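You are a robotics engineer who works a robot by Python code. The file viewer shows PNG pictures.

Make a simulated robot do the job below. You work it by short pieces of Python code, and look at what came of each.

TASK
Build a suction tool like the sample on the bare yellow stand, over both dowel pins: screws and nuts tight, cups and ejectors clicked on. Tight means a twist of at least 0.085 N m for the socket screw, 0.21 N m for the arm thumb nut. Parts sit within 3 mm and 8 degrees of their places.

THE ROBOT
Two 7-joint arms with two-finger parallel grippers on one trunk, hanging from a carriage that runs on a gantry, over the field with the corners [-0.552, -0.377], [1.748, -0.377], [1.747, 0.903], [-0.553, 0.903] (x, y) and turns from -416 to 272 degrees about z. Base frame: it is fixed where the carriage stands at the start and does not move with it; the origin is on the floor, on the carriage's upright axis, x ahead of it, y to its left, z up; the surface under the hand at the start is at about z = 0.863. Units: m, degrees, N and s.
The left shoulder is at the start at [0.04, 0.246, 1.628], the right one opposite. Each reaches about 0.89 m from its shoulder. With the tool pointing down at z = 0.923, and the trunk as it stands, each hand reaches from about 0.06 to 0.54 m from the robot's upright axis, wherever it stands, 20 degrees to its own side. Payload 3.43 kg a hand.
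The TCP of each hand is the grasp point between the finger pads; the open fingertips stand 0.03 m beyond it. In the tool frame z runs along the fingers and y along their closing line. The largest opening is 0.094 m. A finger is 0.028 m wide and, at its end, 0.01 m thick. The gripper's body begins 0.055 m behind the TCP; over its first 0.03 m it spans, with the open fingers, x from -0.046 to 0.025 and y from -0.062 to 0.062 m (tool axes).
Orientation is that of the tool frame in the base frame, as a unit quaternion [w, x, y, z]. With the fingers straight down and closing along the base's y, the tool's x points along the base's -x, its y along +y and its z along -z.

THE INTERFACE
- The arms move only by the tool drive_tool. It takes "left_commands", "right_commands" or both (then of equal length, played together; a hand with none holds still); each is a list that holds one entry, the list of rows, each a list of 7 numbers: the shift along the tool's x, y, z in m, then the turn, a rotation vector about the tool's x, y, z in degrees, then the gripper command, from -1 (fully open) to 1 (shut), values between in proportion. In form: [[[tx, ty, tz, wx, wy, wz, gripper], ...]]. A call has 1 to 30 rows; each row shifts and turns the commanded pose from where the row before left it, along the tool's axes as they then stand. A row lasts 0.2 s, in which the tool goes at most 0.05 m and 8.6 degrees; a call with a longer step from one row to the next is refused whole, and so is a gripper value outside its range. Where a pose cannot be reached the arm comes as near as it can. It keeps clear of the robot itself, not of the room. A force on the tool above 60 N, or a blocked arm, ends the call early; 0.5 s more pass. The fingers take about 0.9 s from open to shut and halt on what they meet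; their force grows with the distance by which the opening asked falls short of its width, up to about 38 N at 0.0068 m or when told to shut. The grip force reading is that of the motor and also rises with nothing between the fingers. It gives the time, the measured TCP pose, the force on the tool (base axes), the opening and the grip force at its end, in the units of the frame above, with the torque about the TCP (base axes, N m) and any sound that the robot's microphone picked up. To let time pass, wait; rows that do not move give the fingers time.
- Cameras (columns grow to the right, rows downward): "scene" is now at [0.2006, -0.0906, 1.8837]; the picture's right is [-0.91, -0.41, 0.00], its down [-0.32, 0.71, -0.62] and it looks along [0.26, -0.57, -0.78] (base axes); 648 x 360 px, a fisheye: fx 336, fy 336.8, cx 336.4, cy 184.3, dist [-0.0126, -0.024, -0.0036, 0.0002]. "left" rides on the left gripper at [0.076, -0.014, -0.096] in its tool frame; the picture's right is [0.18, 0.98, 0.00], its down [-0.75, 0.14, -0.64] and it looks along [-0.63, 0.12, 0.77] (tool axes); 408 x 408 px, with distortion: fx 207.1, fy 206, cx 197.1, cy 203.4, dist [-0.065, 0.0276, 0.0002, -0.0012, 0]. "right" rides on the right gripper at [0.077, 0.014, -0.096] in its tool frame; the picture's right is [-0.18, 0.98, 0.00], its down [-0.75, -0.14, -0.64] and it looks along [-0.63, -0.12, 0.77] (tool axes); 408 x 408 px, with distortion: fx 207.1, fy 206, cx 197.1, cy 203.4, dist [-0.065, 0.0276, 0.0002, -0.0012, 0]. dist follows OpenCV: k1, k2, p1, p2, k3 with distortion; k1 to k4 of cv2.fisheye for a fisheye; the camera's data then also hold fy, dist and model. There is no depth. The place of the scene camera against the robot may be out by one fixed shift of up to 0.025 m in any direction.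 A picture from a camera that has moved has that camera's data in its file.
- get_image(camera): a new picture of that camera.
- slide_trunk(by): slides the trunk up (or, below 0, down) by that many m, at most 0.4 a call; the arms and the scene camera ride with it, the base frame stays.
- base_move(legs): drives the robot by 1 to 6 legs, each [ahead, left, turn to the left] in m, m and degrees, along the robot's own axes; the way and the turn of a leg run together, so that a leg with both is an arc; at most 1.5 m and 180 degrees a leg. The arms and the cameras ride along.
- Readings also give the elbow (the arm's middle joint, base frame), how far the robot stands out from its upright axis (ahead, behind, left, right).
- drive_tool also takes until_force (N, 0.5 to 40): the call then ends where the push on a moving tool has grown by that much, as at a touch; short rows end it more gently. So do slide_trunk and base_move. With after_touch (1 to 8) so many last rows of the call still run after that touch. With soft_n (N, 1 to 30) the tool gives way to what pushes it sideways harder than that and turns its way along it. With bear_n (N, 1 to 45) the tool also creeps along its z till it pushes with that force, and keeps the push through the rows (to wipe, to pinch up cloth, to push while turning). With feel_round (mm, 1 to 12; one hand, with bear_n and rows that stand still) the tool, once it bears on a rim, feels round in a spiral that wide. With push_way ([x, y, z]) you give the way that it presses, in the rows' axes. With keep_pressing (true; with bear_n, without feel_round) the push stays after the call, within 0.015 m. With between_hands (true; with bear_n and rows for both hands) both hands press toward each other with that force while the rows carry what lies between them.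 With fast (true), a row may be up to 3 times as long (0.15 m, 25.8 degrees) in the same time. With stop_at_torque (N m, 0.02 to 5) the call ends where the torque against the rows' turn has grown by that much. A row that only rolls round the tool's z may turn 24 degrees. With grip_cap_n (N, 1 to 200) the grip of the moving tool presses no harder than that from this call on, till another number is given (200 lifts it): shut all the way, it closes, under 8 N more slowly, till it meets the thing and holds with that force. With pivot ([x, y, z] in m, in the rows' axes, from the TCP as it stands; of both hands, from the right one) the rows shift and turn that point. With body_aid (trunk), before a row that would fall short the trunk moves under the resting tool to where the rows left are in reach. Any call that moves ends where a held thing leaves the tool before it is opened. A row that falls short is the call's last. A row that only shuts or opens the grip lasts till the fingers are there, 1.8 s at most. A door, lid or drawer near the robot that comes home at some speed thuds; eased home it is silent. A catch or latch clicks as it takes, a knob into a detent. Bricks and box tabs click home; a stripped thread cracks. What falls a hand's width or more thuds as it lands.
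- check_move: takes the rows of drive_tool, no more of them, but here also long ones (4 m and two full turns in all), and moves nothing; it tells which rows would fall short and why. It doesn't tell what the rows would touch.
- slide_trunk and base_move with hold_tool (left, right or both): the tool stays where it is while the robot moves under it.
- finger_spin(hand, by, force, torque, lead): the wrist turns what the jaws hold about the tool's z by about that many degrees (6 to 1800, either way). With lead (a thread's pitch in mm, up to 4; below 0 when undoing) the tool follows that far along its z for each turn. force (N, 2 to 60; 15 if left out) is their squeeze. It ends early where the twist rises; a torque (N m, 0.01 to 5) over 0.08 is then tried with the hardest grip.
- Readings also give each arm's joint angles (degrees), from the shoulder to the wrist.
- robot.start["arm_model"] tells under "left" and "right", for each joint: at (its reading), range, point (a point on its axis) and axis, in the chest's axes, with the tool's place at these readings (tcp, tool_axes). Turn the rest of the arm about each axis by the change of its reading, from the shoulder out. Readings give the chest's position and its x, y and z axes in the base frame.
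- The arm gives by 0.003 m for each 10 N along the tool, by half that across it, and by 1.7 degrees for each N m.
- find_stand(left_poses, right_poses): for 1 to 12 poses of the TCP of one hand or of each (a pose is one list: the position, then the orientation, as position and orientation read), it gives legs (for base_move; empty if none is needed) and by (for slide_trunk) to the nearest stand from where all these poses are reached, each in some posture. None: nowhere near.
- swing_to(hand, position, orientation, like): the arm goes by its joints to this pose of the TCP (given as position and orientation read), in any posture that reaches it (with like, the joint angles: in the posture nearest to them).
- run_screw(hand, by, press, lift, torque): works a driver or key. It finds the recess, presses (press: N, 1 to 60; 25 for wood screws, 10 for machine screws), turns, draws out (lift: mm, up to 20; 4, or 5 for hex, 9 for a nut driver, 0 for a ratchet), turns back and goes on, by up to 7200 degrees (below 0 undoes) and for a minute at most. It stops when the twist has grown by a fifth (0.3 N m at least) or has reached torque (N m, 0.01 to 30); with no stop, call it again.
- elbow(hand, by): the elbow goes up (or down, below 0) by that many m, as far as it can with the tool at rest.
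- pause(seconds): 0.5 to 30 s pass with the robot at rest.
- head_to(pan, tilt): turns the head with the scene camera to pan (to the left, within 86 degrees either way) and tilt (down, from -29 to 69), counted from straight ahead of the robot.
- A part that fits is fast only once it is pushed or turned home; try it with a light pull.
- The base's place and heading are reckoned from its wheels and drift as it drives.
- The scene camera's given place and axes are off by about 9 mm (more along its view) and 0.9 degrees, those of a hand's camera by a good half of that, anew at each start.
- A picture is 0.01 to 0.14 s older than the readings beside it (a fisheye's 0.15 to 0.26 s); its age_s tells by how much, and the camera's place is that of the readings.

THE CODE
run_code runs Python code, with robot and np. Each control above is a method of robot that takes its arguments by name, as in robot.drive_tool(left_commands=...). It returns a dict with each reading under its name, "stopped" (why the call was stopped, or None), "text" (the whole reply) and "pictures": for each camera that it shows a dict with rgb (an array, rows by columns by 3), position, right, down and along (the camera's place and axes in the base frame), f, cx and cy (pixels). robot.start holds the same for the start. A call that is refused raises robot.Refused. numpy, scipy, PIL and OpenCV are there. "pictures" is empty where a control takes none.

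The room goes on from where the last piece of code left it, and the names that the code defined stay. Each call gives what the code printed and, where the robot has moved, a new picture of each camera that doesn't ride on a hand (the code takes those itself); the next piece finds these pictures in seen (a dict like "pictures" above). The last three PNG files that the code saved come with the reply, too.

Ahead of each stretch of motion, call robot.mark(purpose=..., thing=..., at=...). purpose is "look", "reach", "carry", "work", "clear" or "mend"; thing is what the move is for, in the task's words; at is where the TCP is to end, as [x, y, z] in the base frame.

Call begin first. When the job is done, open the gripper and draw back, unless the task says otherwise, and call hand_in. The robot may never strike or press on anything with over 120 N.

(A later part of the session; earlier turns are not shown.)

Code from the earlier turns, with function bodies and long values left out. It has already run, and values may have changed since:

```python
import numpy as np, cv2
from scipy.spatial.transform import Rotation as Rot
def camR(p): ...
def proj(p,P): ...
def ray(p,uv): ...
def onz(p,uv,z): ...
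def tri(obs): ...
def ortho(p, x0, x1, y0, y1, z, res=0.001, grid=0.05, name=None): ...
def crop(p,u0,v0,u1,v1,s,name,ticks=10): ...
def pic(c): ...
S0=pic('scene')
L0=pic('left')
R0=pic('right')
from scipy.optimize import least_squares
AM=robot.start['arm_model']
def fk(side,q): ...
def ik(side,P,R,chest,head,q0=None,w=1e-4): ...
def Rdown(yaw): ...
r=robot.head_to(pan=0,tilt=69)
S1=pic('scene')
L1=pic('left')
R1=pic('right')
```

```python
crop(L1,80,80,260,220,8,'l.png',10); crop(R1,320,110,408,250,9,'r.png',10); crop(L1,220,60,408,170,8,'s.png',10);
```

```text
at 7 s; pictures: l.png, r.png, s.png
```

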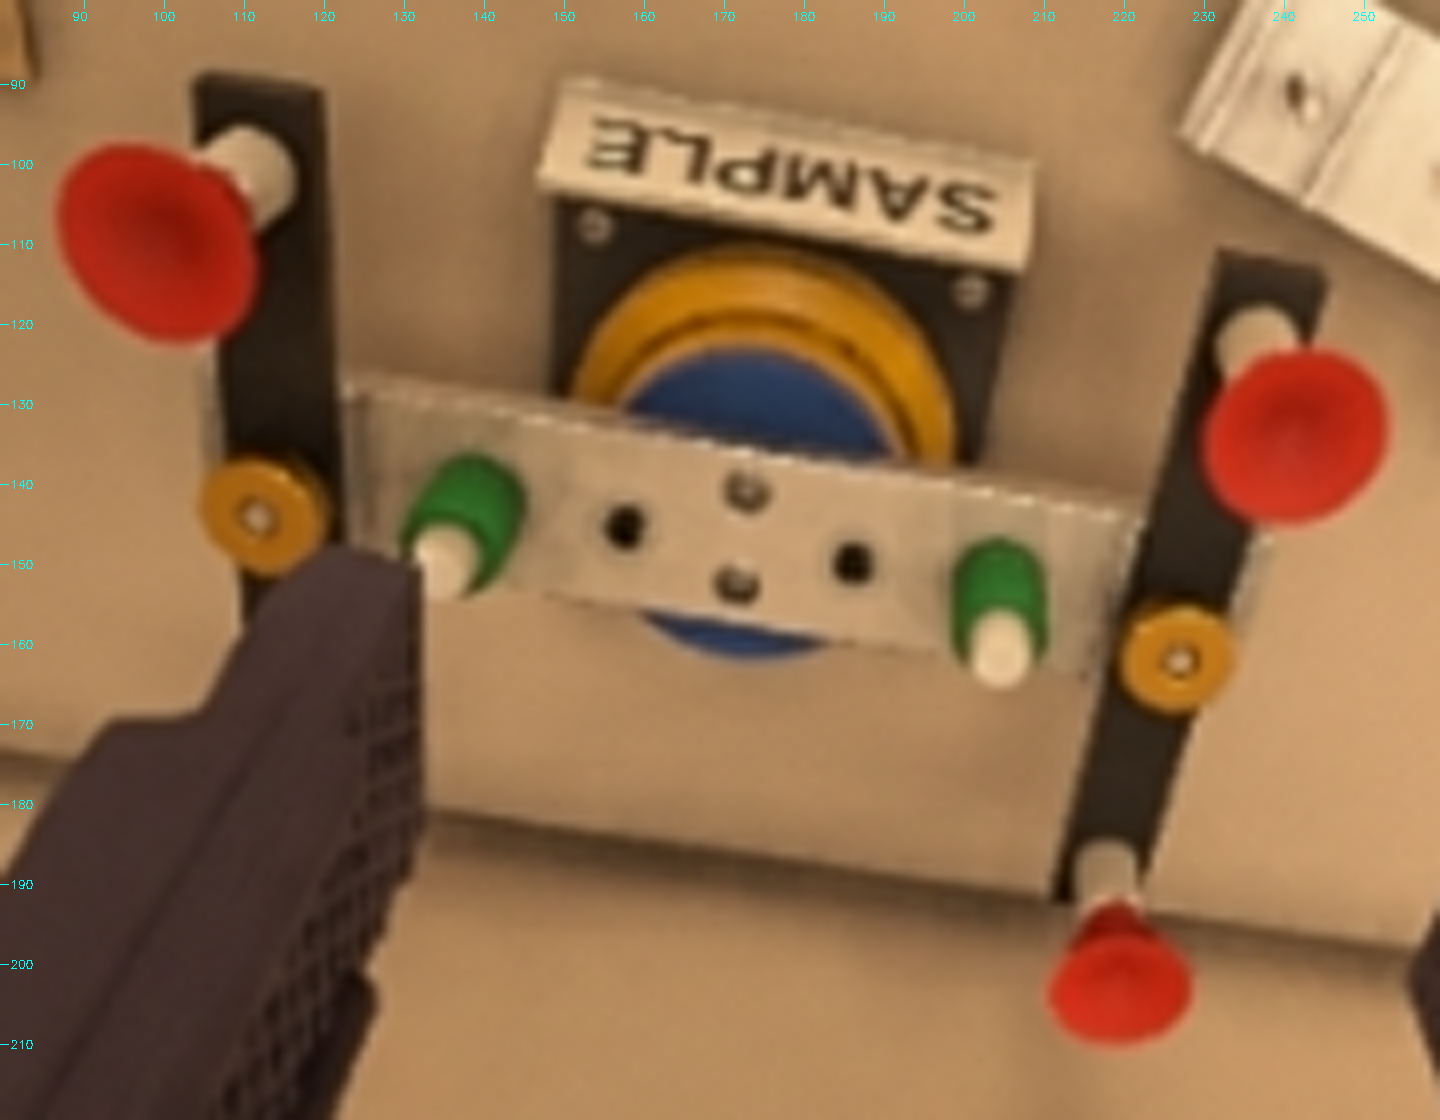

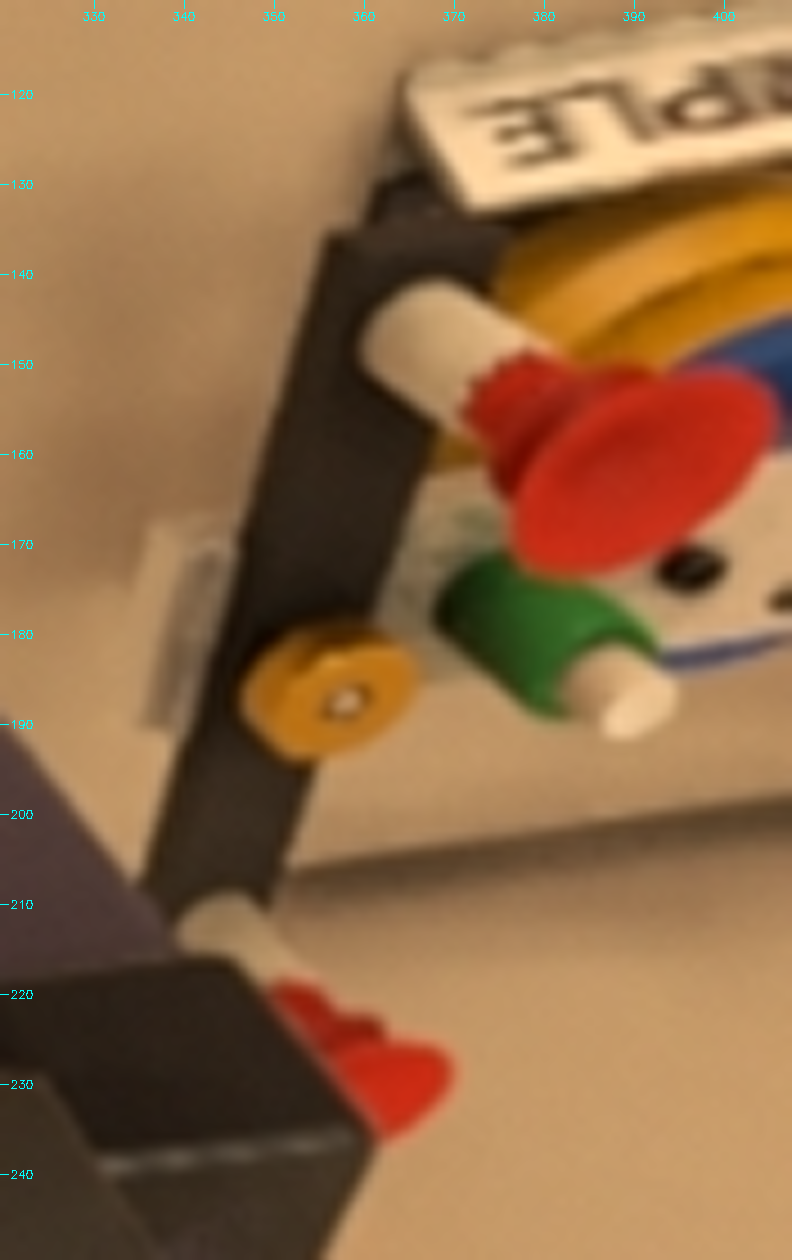

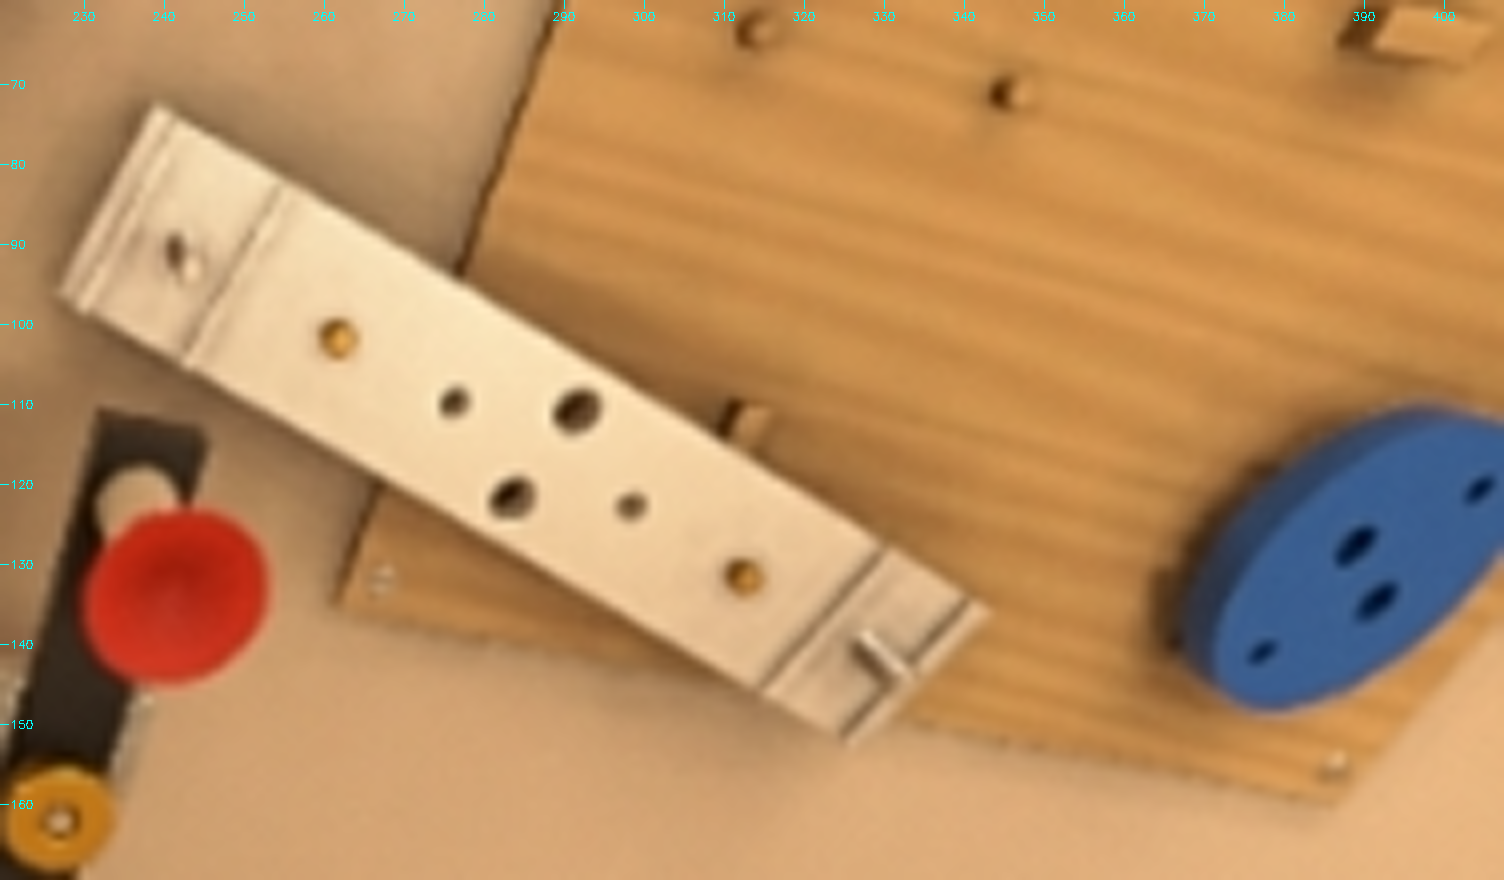

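```python
np.set_printoptions(precision=4,suppress=True,linewidth=160)
T={
'cupR_near':[(L1,(99.5,110)),(R1,(391,162)),(S1,(390,184.5))],
'nutR':[(L1,(111.7,144)),(R1,(358,187.6)),(S1,(386,167))],
'ejR':[(L1,(134.6,150.5)),(R1,(390.5,188)),(S1,(372,164.5))],
'screwR':[(L1,(157.7,145.6)),(R1,(397,173))],
'boardscrew':[(L1,(77.5,83.5)),(R1,(288.7,137)),(S1,(411.7,200.3))],
'cup790':[(L1,(151.5,6)),(S1,(368.5,241))],
'cup900':[(L1,(220.7,43.8)),(S1,(329.5,231))],
'bscrew2':[(L1,(386.5,155.3)),(S1,(195,189.7))],
'plug2':[(L1,(312.6,131.7)),(S1,(257.3,195.3))],
'dischole':[(L1,(389,127.6)),(S1,(208.5,206.3))],
'spacer':[(R1,(202.7,102.2)),(S1,(461.3,227))],
'spacer2':[(R1,(279.6,16.8)),(S1,(427.5,255.3))],
'pin2':[(R1,(289.2,46.5)),(S1,(423.7,244.7))],
'cup470':[(R1,(175.5,22.8)),(S1,(469.3,259.5))],
}
for k,v in T.items(): print(k,*tri(v))
ortho(S1,0.3,1.45,-0.75,-0.1,0.87,res=0.00072,name='o.png');
```

```text
cupR_near [ 0.6996 -0.5083  0.9884] [array([ 6.4, -0.5]), array([ 3.1, -2.8]), array([ 3.9, -2.2])]
nutR [ 0.699  -0.5816  0.9481] [array([ 5.1, -0.7]), array([ 2.6, -2.8]), array([ 4. , -2.4])]
ejR [ 0.744  -0.5825  0.9614] [array([ 4.8, -0.1]), array([ 2. , -2.6]), array([ 3.7, -1.9])]
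screwR [ 0.773  -0.5823  0.93  ] [array([-0., -0.]), array([-0., -0.])]
boardscrew [ 0.6049 -0.5096  0.8471] [array([ 4.9, -0.8]), array([ 2.1, -3. ]), array([ 3.8, -2.7])]
cup790 [ 0.7559 -0.3706  0.8746] [array([ 8. , -1.1]), array([ 4. , -1.3])]
cup900 [ 0.8751 -0.4056  0.8367] [array([4.6, 3.1]), array([3.1, 1. ])]
bscrew2 [ 1.3507 -0.5517  0.8328] [array([-0.3,  0.9]), array([0.1, 0.7])]
plug2 [ 1.1199 -0.5278  0.8386] [array([-0.1,  0.7]), array([0.1, 0.5])]
dischole [ 1.2828 -0.4843  0.8524] [array([-0.3,  1.6]), array([0.3, 1. ])]
spacer [ 0.4439 -0.4193  0.8147] [array([-0.6, -3.7]), array([-0.1, -2. ])]
spacer2 [ 0.5791 -0.323   0.8354] [array([-0.3, -1.4]), array([-0.2, -0.5])]
pin2 [ 0.5918 -0.3587  0.846 ] [array([-0.4, -3.5]), array([-0.2, -1.5])]
cup470 [ 0.4237 -0.3005  0.8061] [array([0.5, 0.8]), array([0.2, 0.3])]
at 7 s; pictures: o.png
```

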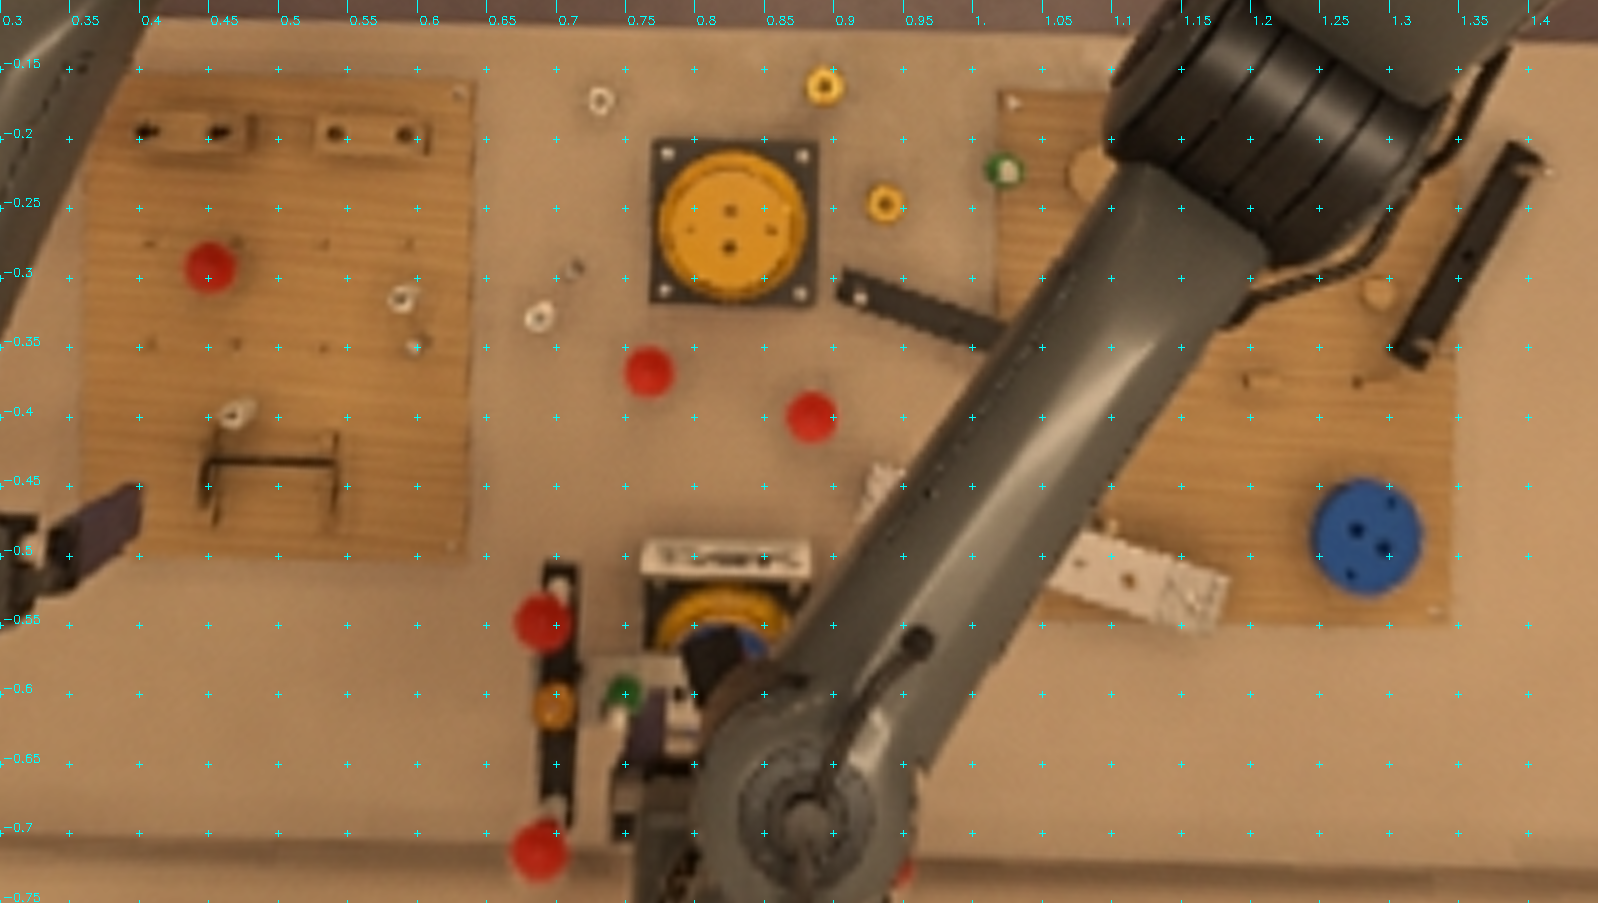

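```python
PICS={'L1':L1,'R1':R1,'S1':S1}
robot.mark(purpose="reach",thing="dowel pins",at=[0.436,-0.401,1.026])
st=robot.slide_trunk(by=-0.12)
print(st['text'])
S2=pic('scene'); L2=pic('left'); R2=pic('right')
PICS.update(S2=S2,L2=L2,R2=R2)
crop(L2,0,0,408,300,3.5,'l.png',20); crop(R2,0,0,408,300,3.5,'r.png',20);
```

```text
time_s: 8.9
left_position: [0.8344, -0.4763, 1.0978]
left_orientation: [0.0, 0.712, 0.702, -0.001]
left_wrist_force: [-0.4, -0.6, 0.2]
left_torque: [0.0, 0.0, 0.0]
left_grip_width: 0.0939
left_finger_force: 0.0
left_joint angles: [31.0, -14.5, -31.0, 68.1, 21.7, -102.6, 12.4]
left_elbow: [1.011, -0.1693, 1.246]
right_position: [0.4361, -0.4017, 1.0278]
right_orientation: [-0.001, 0.712, 0.702, -0.001]
right_wrist_force: [0.4, 0.5, 0.1]
right_torque: [0.03, 0.02, 0.0]
right_grip_width: 0.094
right_finger_force: 0.1
right_joint angles: [12.0, 4.9, 22.7, 87.0, -1.1, -100.0, -22.1]
right_elbow: [0.5836, -0.0696, 1.1851]
trunk travel left (down, up): [-0.661, 0.12]
robot x, y, heading: [0.8702, 0.061, -90.8]
stands out: [0.585, 0.094, 0.316, 0.49]
chest position: [0.871, 0.0627, 1.5098]
chest axes: [[-0.0153, -0.9999, 0.0001], [0.9999, -0.0153, 0.0], [0.0, 0.0001, 1.0]]
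head pan, tilt: [-0.1, 68.7]
at 9 s; pictures: scene, l.png, r.png
```

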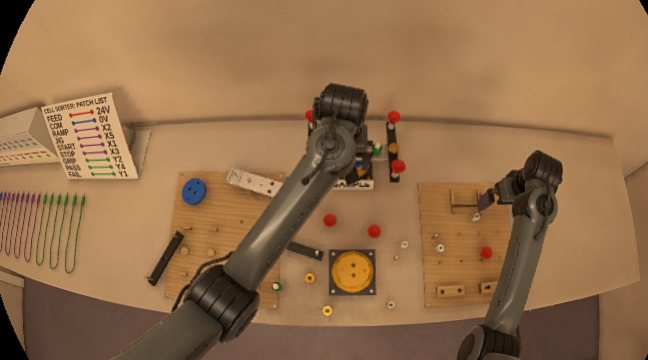

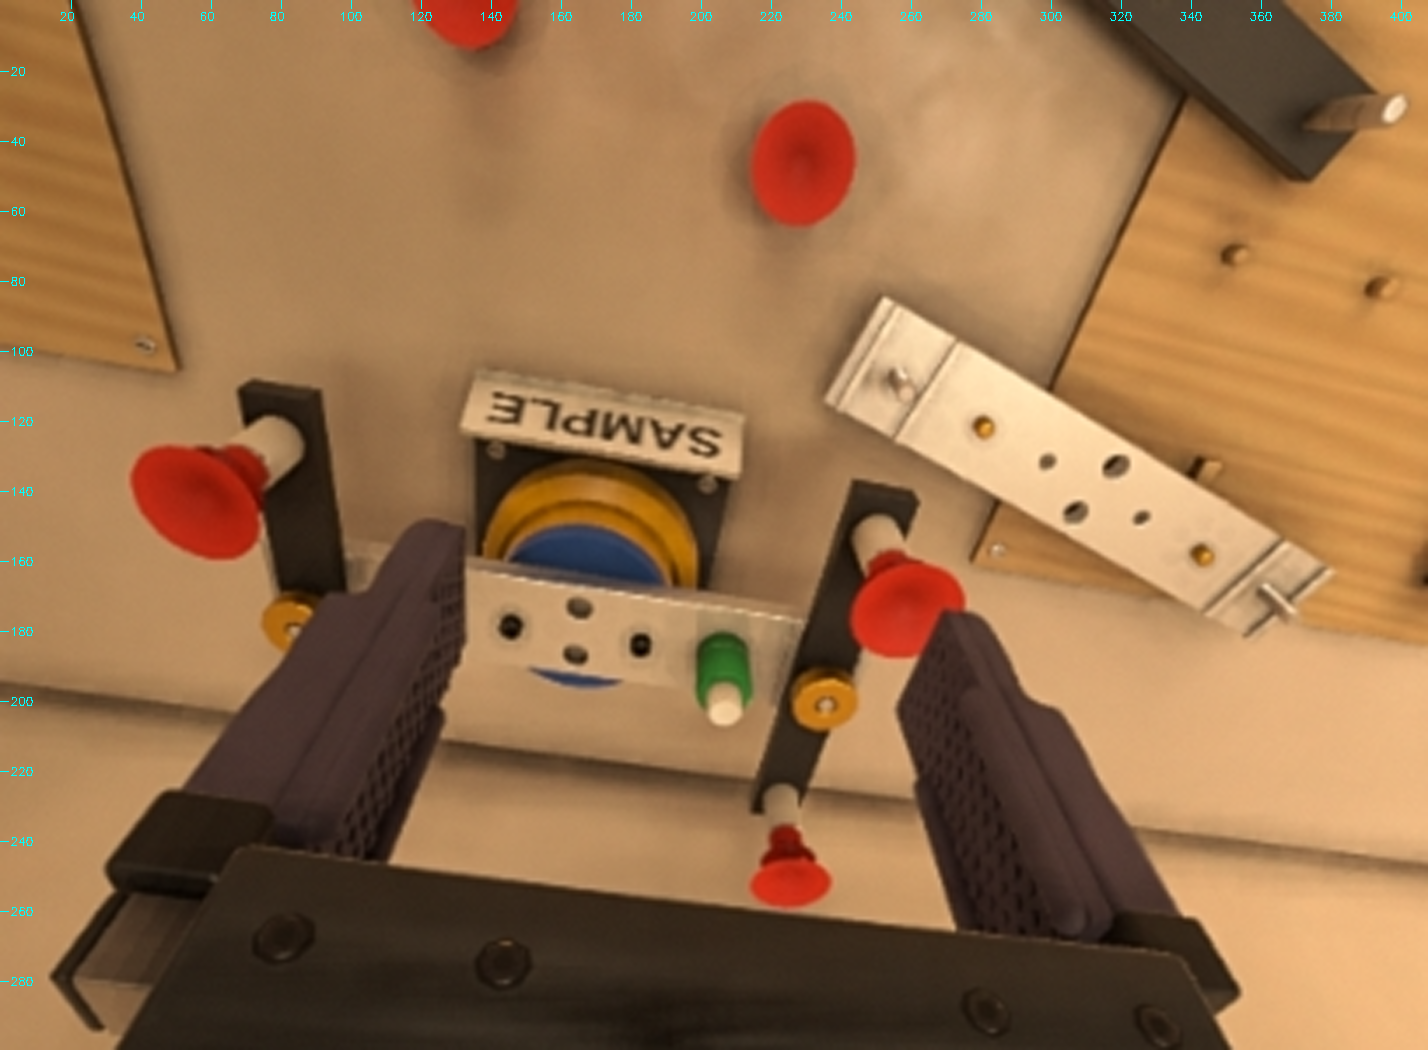

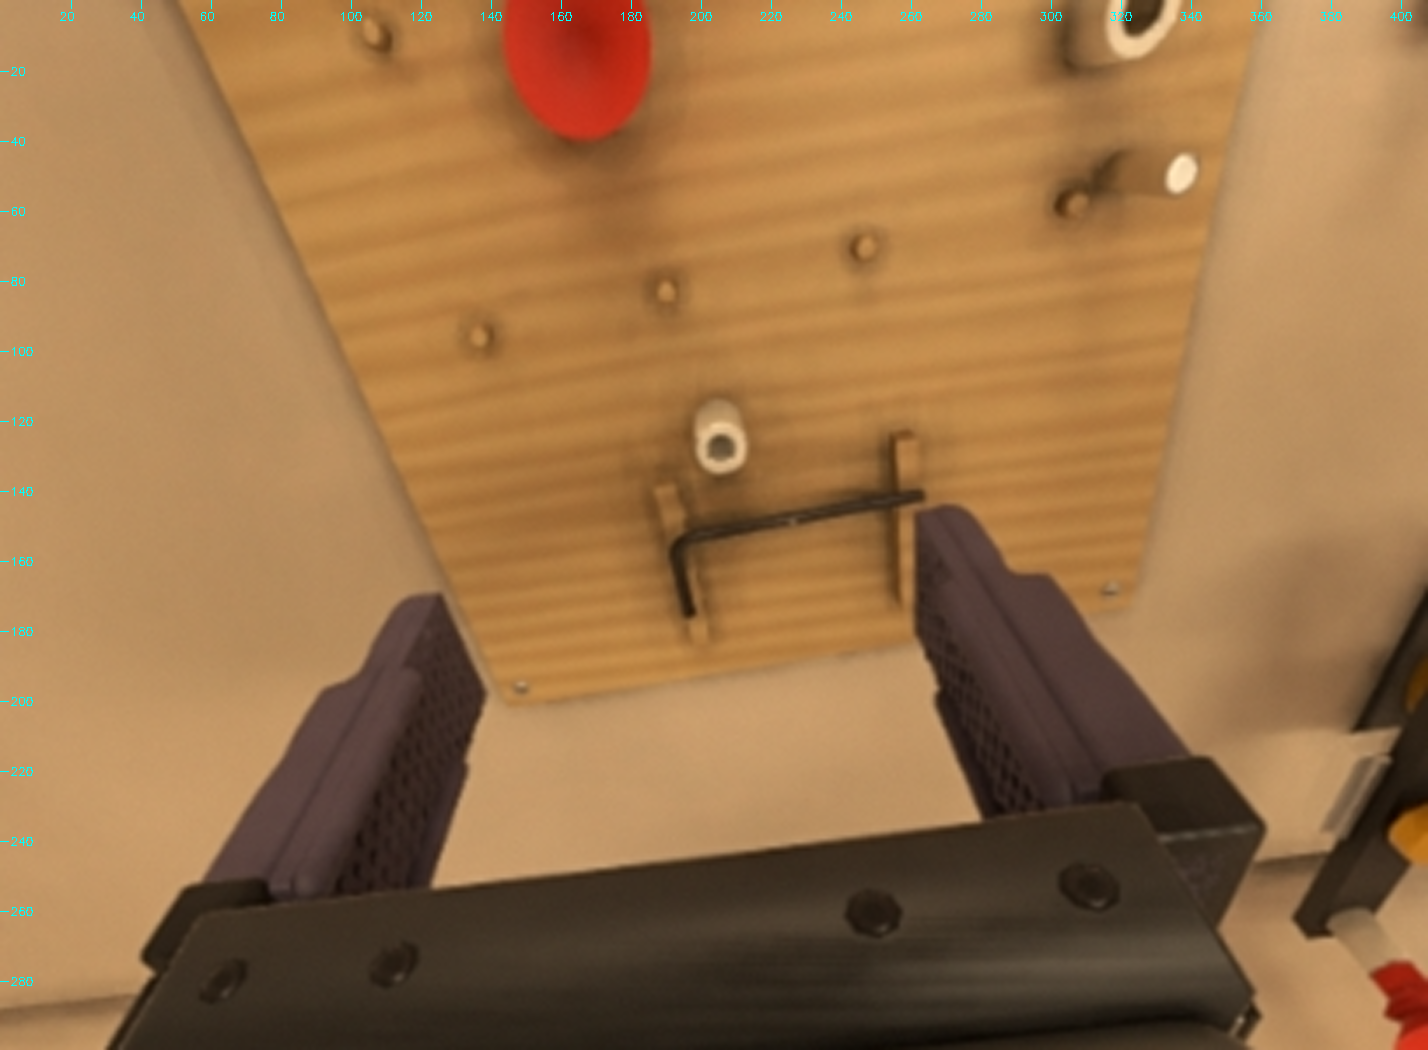

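```python
from scipy.spatial.transform import Slerp
from scipy.interpolate import CubicSpline, PchipInterpolator
print(st['left_orientation'],st['left_position'],type(st['left_position']))
r=robot.get_image(camera='left'); print([k for k in r.keys()]); print(r['text'])
def q2R(q): return Rot.from_quat([q[1],q[2],q[3],q[0]]).as_matrix()
def R2q(R):
    q=Rot.from_matrix(R).as_quat(); return [q[3],q[0],q[1],q[2]]
for side,ps in [('left',[(L0,robot.start),(L2,st)]),('right',[(R0,robot.start),(R2,st)])]:
    for p,s in ps:
        R=q2R(s[side+'_orientation'])
        print(side,R.T@(p['position']-np.array(s[side+'_position'])),(camR(p)@R).ravel())
crop(L2,130,150,260,265,11,'l.png',10); crop(R2,280,0,370,80,12,'r.png',10);
```

```text
[0.0, 0.712, 0.702, -0.001] [0.8344, -0.4763, 1.0978] <class 'list'>
['stopped', 'text', 'taken', 'pictures']
taken
left [ 0.0774 -0.0147 -0.0976] [ 0.1857  0.9826  0.0005 -0.7529  0.1426 -0.6424 -0.6314  0.119   0.7663]
left [ 0.0772 -0.0157 -0.0976] [ 0.182   0.9832 -0.0013 -0.7537  0.1387 -0.6424 -0.6315  0.118   0.7663]
right [ 0.0764  0.0145 -0.0973] [-0.1851  0.9827 -0.0002 -0.7535 -0.1421 -0.6421 -0.631  -0.1186  0.7667]
right [ 0.0767  0.0144 -0.0954] [-0.1841  0.983  -0.0022 -0.7535 -0.1426 -0.6418 -0.6311 -0.1165  0.7669]
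at 9 s; pictures: l.png, r.png
```

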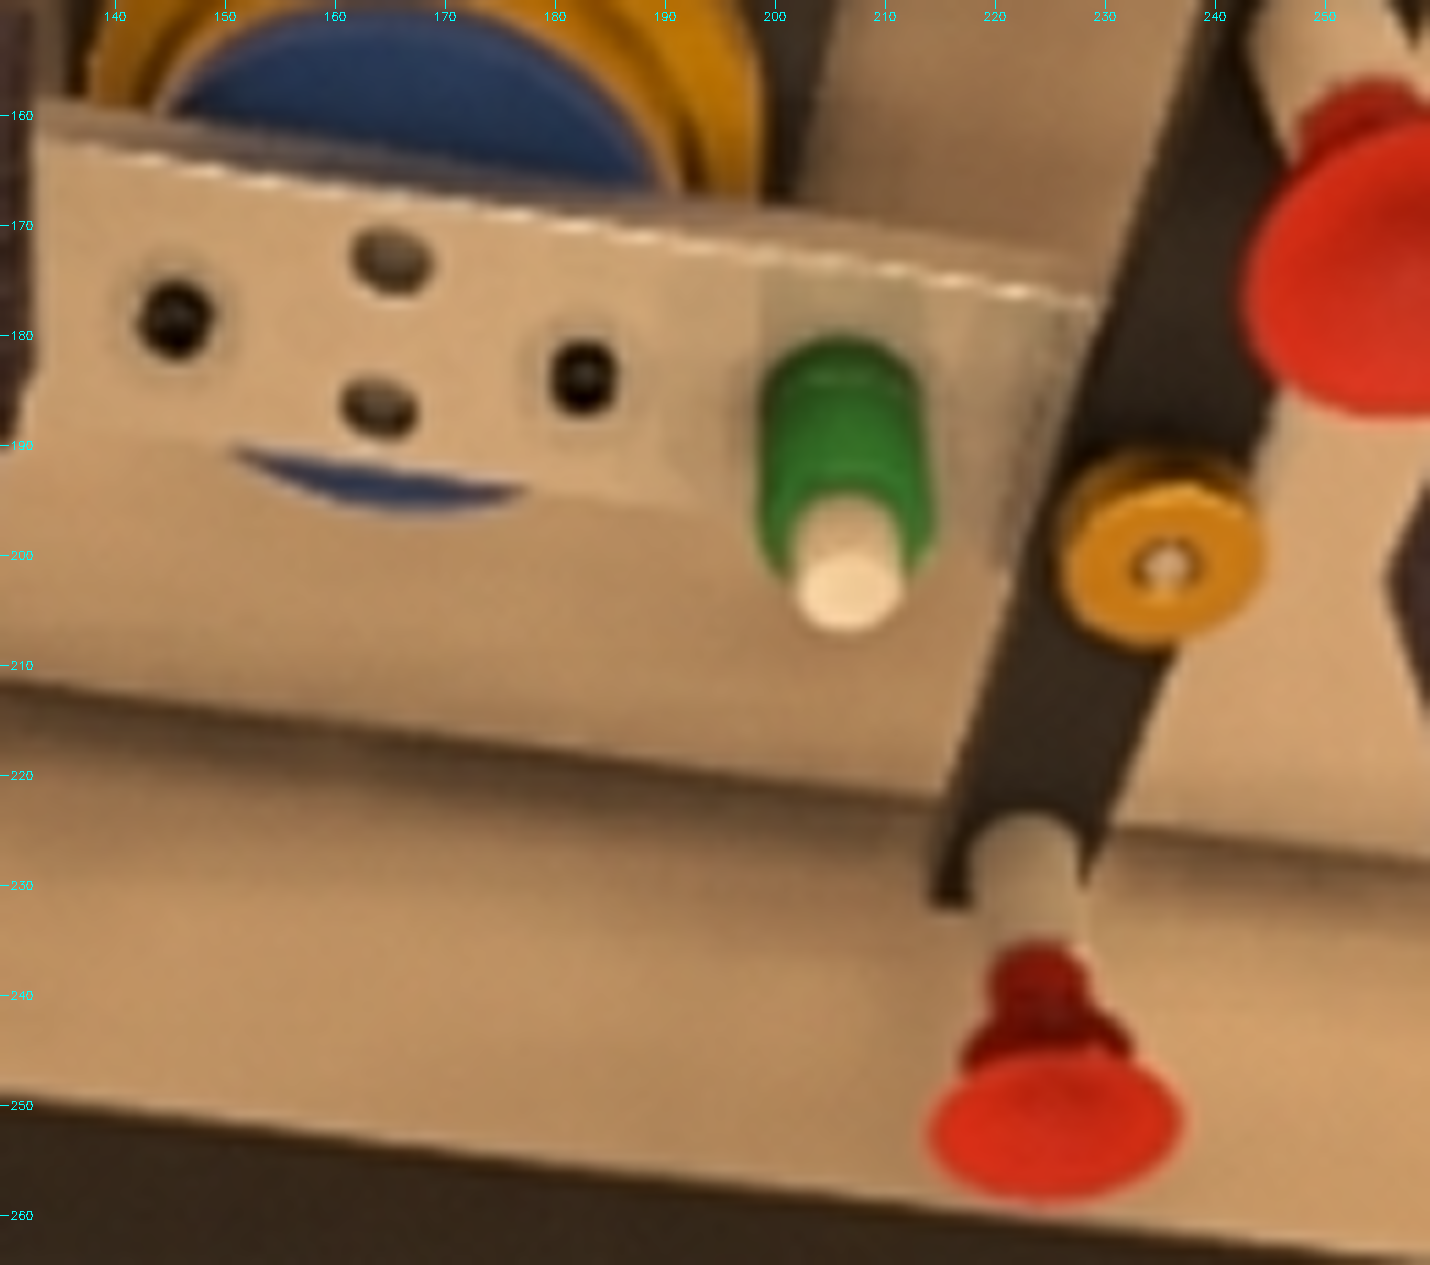

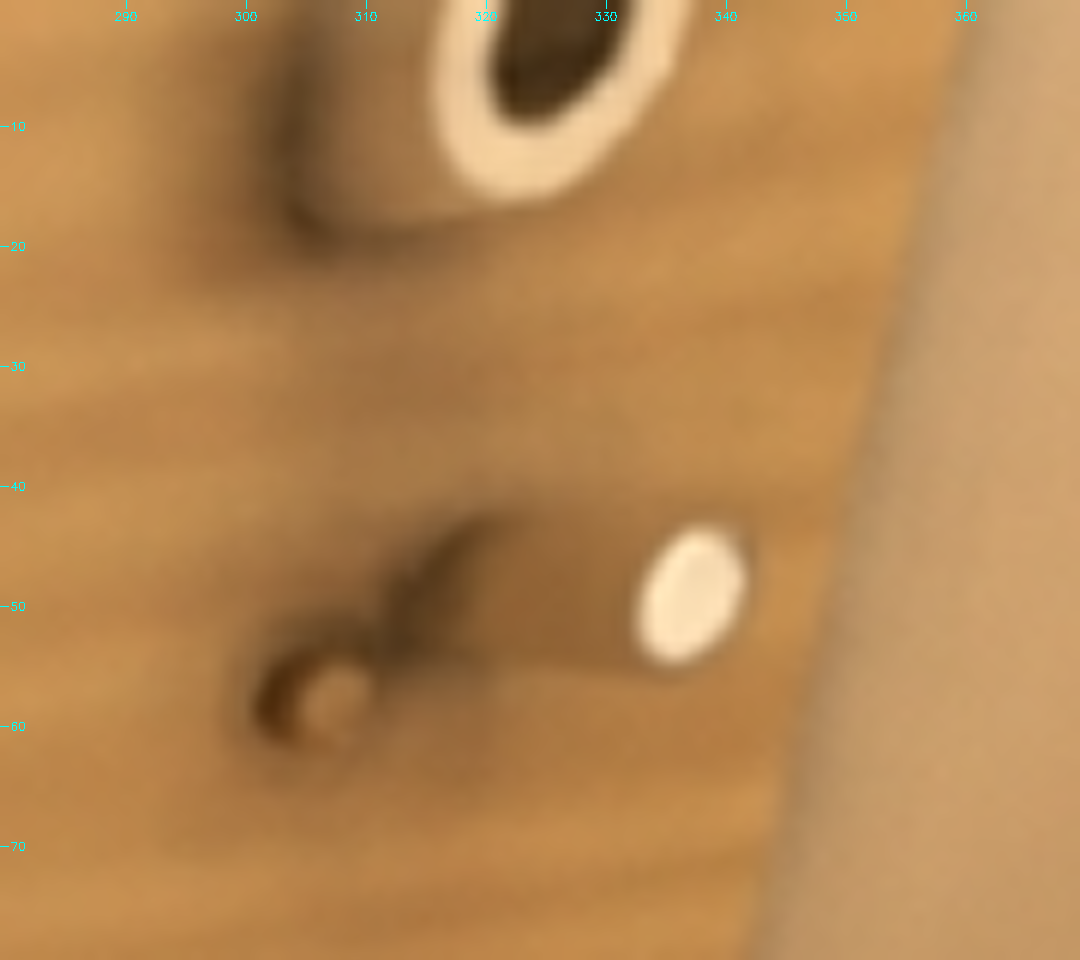

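```python
for n,p in [('L0',L0),('L0s',robot.start['pictures']['left']),('L1',L1),('L2',L2),('Lnow',pic('left')),('R0',R0),('R0s',robot.start['pictures']['right']),('R1',R1),('R2',R2),('Rnow',pic('right')),('S1',S1),('S2',S2),('Sn',pic('scene'))]:
    print(n,p['position'],p['right'],p['along'])
r=robot.check_move(left_commands=[[[0,0,0,0,0,0,-1]]]); print(r)
```

```text
L0 [ 0.4621 -0.0442  1.3148] [-0.1837  0.983  -0.0005] [ 0.6316  0.1177 -0.7663]
L0s [ 0.4621 -0.0442  1.3148] [-0.1837  0.983  -0.0005] [ 0.6316  0.1177 -0.7663]
L1 [ 0.8209 -0.3988  1.314 ] [ 0.9856  0.1692 -0.0018] [ 0.1074 -0.6336 -0.7661]
L2 [ 0.8199 -0.3987  1.1953] [ 0.9857  0.1681 -0.0003] [ 0.108  -0.6342 -0.7656]
Lnow [ 0.8199 -0.3987  1.1953] [ 0.9857  0.1681 -0.0003] [ 0.108  -0.6342 -0.7656]
R0 [ 0.3951 -0.413   1.2436] [0.1851 0.9827 0.0002] [ 0.631  -0.1186 -0.7667]
R0s [ 0.3951 -0.413   1.2436] [0.1851 0.9827 0.0002] [ 0.631  -0.1186 -0.7667]
R1 [ 0.4532 -0.3241  1.2434] [ 0.98   -0.1992  0.0007] [-0.1273 -0.6284 -0.7675]
R2 [ 0.4519 -0.3252  1.1232] [ 0.9803 -0.198  -0.0006] [-0.1276 -0.6294 -0.7666]
Rnow [ 0.4519 -0.3252  1.1232] [ 0.9803 -0.198  -0.0006] [-0.1276 -0.6294 -0.7666]
S1 [ 0.8674 -0.1666  1.8579] [-0.9998  0.0175  0.    ] [-0.0064 -0.3629 -0.9318]
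S2 [ 0.8673 -0.1666  1.7383] [-0.9998  0.0174  0.    ] [-0.0063 -0.363  -0.9318]
Sn [ 0.8673 -0.1666  1.7383] [-0.9998  0.0174  0.    ] [-0.0063 -0.363  -0.9318]
{'stopped': None, 'text': 'every row is in reach', 'every row is in reach': '', 'pictures': {}}
at 9 s; pictures: scene
```

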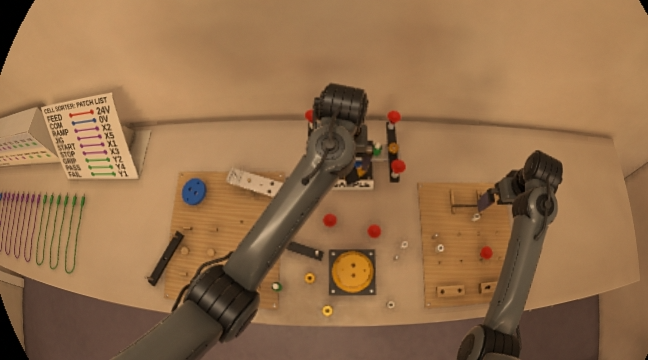

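```python
ST={'r':st}
GR={'left':-1.0,'right':-1.0}
def cur(side):
    s=ST['r']; return np.array(s[side+'_position'],float), q2R(s[side+'_orientation'])
def gw(w): return float(np.clip(1-2*w/0.094,-1,1))
def yaw_of(R):
    y=R[:,1]; return np.degrees(np.arctan2(y[1],y[0]))-90
def dense(side,wps,blend=0.03,start=None):
    P0,R0_=cur(side) if start is None else start
    Ps=[P0]; Rs=[R0_]; Gs=[GR[side]]
    for w in wps:
        Ps.append(np.array(w[0],float)); Rs.append(w[1] if w[1] is not None else Rs[-1]); Gs.append(w[2] if len(w)>2 and w[2] is not None else Gs[-1])
    n=len(Ps); t=np.linspace(0,n-1,60*(n-1)+1)
    P=np.array([np.interp(t,range(n),[p[k] for p in Ps]) for k in range(3)]).T
    for i in range(1,n-1):
        la=np.linalg.norm(Ps[i]-Ps[i-1]); lb=np.linalg.norm(Ps[i+1]-Ps[i])
        if la<1e-6 or lb<1e-6: continue
        fa=min(blend/la,0.5); fb=min(blend/lb,0.5)
        A=Ps[i]+(Ps[i-1]-Ps[i])*fa; B=Ps[i]+(Ps[i+1]-Ps[i])*fb
        m=(t>=i-fa)&(t<=i+fb)
        u=np.where(t[m]<i,0.5*(t[m]-(i-fa))/fa,0.5+0.5*(t[m]-i)/fb)[:,None]
        P[m]=(1-u)**2*A+2*u*(1-u)*Ps[i]+u**2*B
    sl=Slerp(range(n),Rot.from_matrix(np.array(Rs))); G=np.interp(t,range(n),Gs)
    return t,P,sl,G
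def plan(side,wps,v=0.036,w=7.0,n=None,blend=0.03,start=None,nmin=2):
    t,P,sl,G=dense(side,wps,blend,start)
    R=sl(t)
    dc=np.maximum(np.linalg.norm(np.diff(P,axis=0),axis=1)/v,np.degrees((R[:-1].inv()*R[1:]).magnitude())/w)+1e-9
    c=np.r_[0,np.cumsum(dc)]
    N=max(nmin,int(np.ceil(c[-1]+1.0)))
    if n=='count': return N
    if n: N=max(N,n)
    sp=np.ones(N)
    if N>=3: sp[0]=0.55; sp[-1]=0.45
    if N>=6: sp[-2]=0.8; sp[-1]=0.35; sp[1]=0.95
    s=np.r_[0,np.cumsum(sp)]/sp.sum()*c[-1]
    tt=np.clip(np.interp(s,c,t),t[0],t[-1])
    PP=np.array([np.interp(tt,t,P[:,k]) for k in range(3)]).T; RR=sl(tt).as_matrix(); GG=np.interp(tt,t,G)
    return [list(map(float,np.r_[RR[i].T@(PP[i+1]-PP[i]),np.degrees(Rot.from_matrix(RR[i].T@RR[i+1]).as_rotvec()),GG[i+1]])) for i in range(N)]
def show(r,sides):
    ex=[l for l in r['text'].split('\n') if not any(l.startswith(k) for k in ('left_','right_','trunk','robot x','stands','chest','head','time_s'))]
    for s in sides:
        R=q2R(r[s+'_orientation'])
        print(f"t={r['time_s']} {s} P",r[s+'_position'],'yaw %.1f'%yaw_of(R),'z-axis',np.round(R[:,2],3),'F',r[s+'_wrist_force'],'T',r[s+'_torque'],'w',r[s+'_grip_width'],'gf',r[s+'_finger_force'],'q',r[s+'_joint angles'])
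    if r['stopped'] or ex: print('  stopped:',r['stopped'],'|',ex)
def drive(left=None,right=None,quiet=False,**kw):
    a={}
    if left is not None: a['left_commands']=[left]
    if right is not None: a['right_commands']=[right]
    r=robot.drive_tool(**a,**kw); ST['r']=r
    if left is not None: GR['left']=left[-1][6]
    if right is not None: GR['right']=right[-1][6]
    if not quiet: show(r,[s for s,x in (('left',left),('right',right)) if x is not None])
    return r
def go(left=None,right=None,v=0.036,w=7.0,blend=0.03,check=True,**kw):
    W={s:x for s,x in (('left',left),('right',right)) if x is not None}
    N=max(plan(s,x,v,w,'count',blend) for s,x in W.items())
    rows={s:plan(s,x,v,w,N,blend) for s,x in W.items()}
    assert N<=30,N
    if check:
        c=robot.check_move(**{s+'_commands':[x] for s,x in rows.items()})
        if 'every row is in reach' not in c['text']: raise RuntimeError(c['text'])
    return drive(rows.get('left'),rows.get('right'),**kw)
def snap(side,name):
    p=pic(side); p['side']=side
    if side!='scene': p['tcp'],p['R']=cur(side); p['w']=ST['r'][side+'_grip_width']
    PICS[name]=p; return p
for n,p,s in [('L2',L2,'left'),('R2',R2,'right')]:
    p['side']=s; p['tcp'],p['R']=cur(s)
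L1['side']='left'; R1['side']='right'
robot.mark(purpose="reach",thing="dowel pin (right hand) and blue adapter disc (left hand)",at=[0.60,-0.30,1.02])
r=go(left=[((1.06,-0.42,1.06),Rdown(-70))],right=[((0.58,-0.29,1.02),Rdown(-90),gw(0.06))])
L3=snap('left','L3'); R3=snap('right','R3'); S3=snap('scene','S3')
crop(L3,0,0,408,300,3.5,'l.png',20); crop(R3,0,0,408,300,3.5,'r.png',20);
```

```text
Traceback (most recent call last):
  File "code11", line 73, in <module>
    r=go(left=[((1.06,-0.42,1.06),Rdown(-70))],right=[((0.58,-0.29,1.02),Rdown(-90),gw(0.06))])
  File "code11", line 63, in go
    if 'every row is in reach' not in c['text']: raise RuntimeError(c['text'])
                                                 ^^^^^^^^^^^^^^^^^^^^^^^^^^^^^
RuntimeError: right hand would fall short: row 5, 6, 7 (row 5: the arm would meet the robot's body; short by 0.026 m and 0.0 degrees; another posture of the arm reaches the last pose; with body_aid the robot looks for a place from which the rows are in reach)
at 9 s; pictures: scene
```

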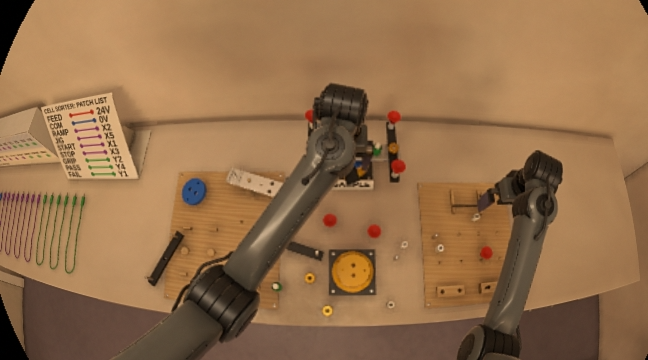

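```python
def chk(side,wps,**k):
    rows=plan(side,wps,**k)
    return robot.check_move(**{side+'_commands':[rows]})['text']
for P,yw in [((0.58,-0.29,1.02),-90),((0.58,-0.29,0.95),-90),((0.58,-0.35,1.02),-90),((0.70,-0.295,0.91),-90),((0.70,-0.295,1.0),-90),((0.70,-0.295,1.0),-60),((0.70,-0.295,1.0),-120),((0.70,-0.295,1.0),-30),((0.81,-0.265,1.0),-90),((0.81,-0.265,0.96),-90),((0.81,-0.265,1.0),-60),((0.45,-0.2,0.93),-90)]:
    print(P,yw,chk('right',[(P,Rdown(yw))]))
    q,e,a=ik('right',P,Rdown(yw),np.array([0.871,0.063,1.51]),-90.8,ST['r']['right_joint angles']); print('    ',np.round(q))
for P,yw in [((1.06,-0.42,1.06),-70),((1.27,-0.48,0.9),-30),((0.81,-0.265,1.0),-90),((0.81,-0.265,0.96),-90),((0.81,-0.265,0.96),-180),((0.81,-0.265,0.96),0),((0.69,-0.265,0.96),-90)]:
    print(P,yw,chk('left',[(P,Rdown(yw))]))
```

```text
(0.58, -0.29, 1.02) -90 right hand would fall short: row 5, 6, 7 (row 5: the arm would meet the robot's body; short by 0.03 m and 0.0 degrees; another posture of the arm reaches the last pose; with body_aid the robot looks for a place from which the rows are in reach)
     [ -12.   -1.    7.  113.    1. -101.   -9.]
(0.58, -0.29, 0.95) -90 every row is in reach
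     [-12.  -1.   6. 102.   4. -90. -11.]
(0.58, -0.35, 1.02) -90 right hand would fall short: row 4, 5, 6 (row 4: the arm would meet the robot's body; short by 0.009 m and 0.0 degrees; another posture of the arm reaches the last pose; with body_aid the robot looks for a place from which the rows are in reach)
     [  -2.    0.    5.  103.    2. -101.   -8.]
(0.7, -0.295, 0.91) -90 every row is in reach
     [ -9.   1. -16.  93.  15. -84.  -0.]
(0.7, -0.295, 1.0) -90 right hand would fall short: row 5, 6, 7, 8, 9 (row 5: the arm would meet the robot's body; short by 0.035 m and 0.0 degrees; another posture of the arm reaches the last pose; with body_aid the robot looks for a place from which the rows are in reach)
     [-10.   4. -16. 109.   7. -98.   9.]
(0.7, -0.295, 1.0) -60 every row is in reach
     [-11.   1. -12. 109.  -6. -98. -13.]
(0.7, -0.295, 1.0) -120 every row is in reach
     [ -9.   6. -21. 108.  20. -98.  31.]
(0.7, -0.295, 1.0) -30 every row is in reach
     [-11.  -1.  -7. 108. -19. -98. -35.]
(0.81, -0.265, 1.0) -90 right hand would fall short: row 5, 6, 7, 8, 9, 10, 11, 12, 13 (row 5: the arm would meet the robot's body; short by 0.033 m and 0.0 degrees; another posture of the arm reaches the last pose; with body_aid the robot looks for a place from which the rows are in reach)
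     [ -5.   6. -37. 106.  11. -98.  25.]
(0.81, -0.265, 0.96) -90 every row is in reach
     [ -6.   5. -37.  99.  17. -92.  20.]
(0.81, -0.265, 1.0) -60 every row is in reach
     [ -7.   4. -32. 106.  -2. -98.   4.]
(0.45, -0.2, 0.93) -90 every row is in reach
     [-14. -10.  37. 103.  -7. -86. -32.]
(1.06, -0.42, 1.06) -70 every row is in reach
(1.27, -0.48, 0.9) -30 every row is in reach
(0.81, -0.265, 1.0) -90 every row is in reach
(0.81, -0.265, 0.96) -90 left hand would fall short: row 3, 4, 5, 6, 7, 8, 9 (row 3: the arm would meet the robot's body; short by 0.008 m and 0.0 degrees; another posture of the arm reaches the last pose; with body_aid the robot looks for a place from which the rows are in reach)
(0.81, -0.265, 0.96) -180 left hand would fall short: row 2, 3, 4, 5, 6, 7, 8, 9, 10, 11, 12, 13, 14 (row 2: the arm would meet the robot's body; short by 0.008 m and 3.0 degrees; another posture of the arm reaches the last pose; with body_aid the robot looks for a place from which the rows are in reach)
(0.81, -0.265, 0.96) 0 left hand would fall short: row 5, 6 (row 5: the arm would meet the robot's body; short by 0.008 m and 3.0 degrees; another posture of the arm reaches the last pose; with body_aid the robot looks for a place from which the rows are in reach)
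(0.69, -0.265, 0.96) -90 left hand would fall short: row 1, 2, 3, 4, 5, 6, 7, 8, 9, 10 (row 1: the arm would meet the robot's body; short by 0.009 m and 0.0 degrees; another posture of the arm reaches the last pose; with body_aid the robot looks for a place from which the rows are in reach)
at 9 s; pictures: scene
```

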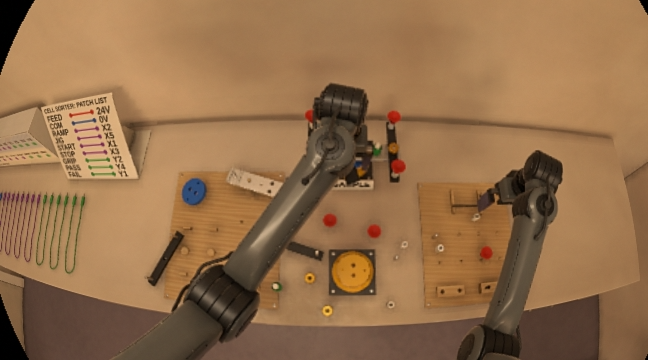

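```python
robot.mark(purpose="reach",thing="dowel pin (right hand) and blue adapter disc (left hand)",at=[0.60,-0.30,1.01])
r=go(left=[((1.06,-0.42,1.05),Rdown(-65))],right=[((0.60,-0.30,1.01),Rdown(-55),gw(0.06))])
L3=snap('left','L3'); R3=snap('right','R3'); S3=snap('scene','S3')
crop(L3,0,0,408,300,3.5,'l.png',20); crop(R3,0,0,408,300,3.5,'r.png',20);
```

```text
t=11.3 left P [1.0568, -0.4191, 1.0511] yaw -65.3 z-axis [ 0.003  0.001 -1.   ] F [0.1, 0.3, -0.6] T [0.01, 0.01, 0.04] w 0.0939 gf 0.0 q [11.5, 4.7, -17.7, 94.2, 29.3, -105.8, 13.9]
t=11.3 right P [0.6004, -0.2978, 1.0102] yaw -55.2 z-axis [-0.    -0.004 -1.   ] F [1.1, 0.4, -0.1] T [0.0, 0.0, -0.03] w 0.0653 gf 0.2 q [-10.7, -3.8, 8.0, 110.6, -13.1, -99.6, -31.3]
  stopped: None | ["left joints allow a turn about the tool's z of: [0.0, -180.0]", "right joints allow a turn about the tool's z of: [250.0, -90.0]"]
at 11 s; pictures: scene, l.png, r.png
```

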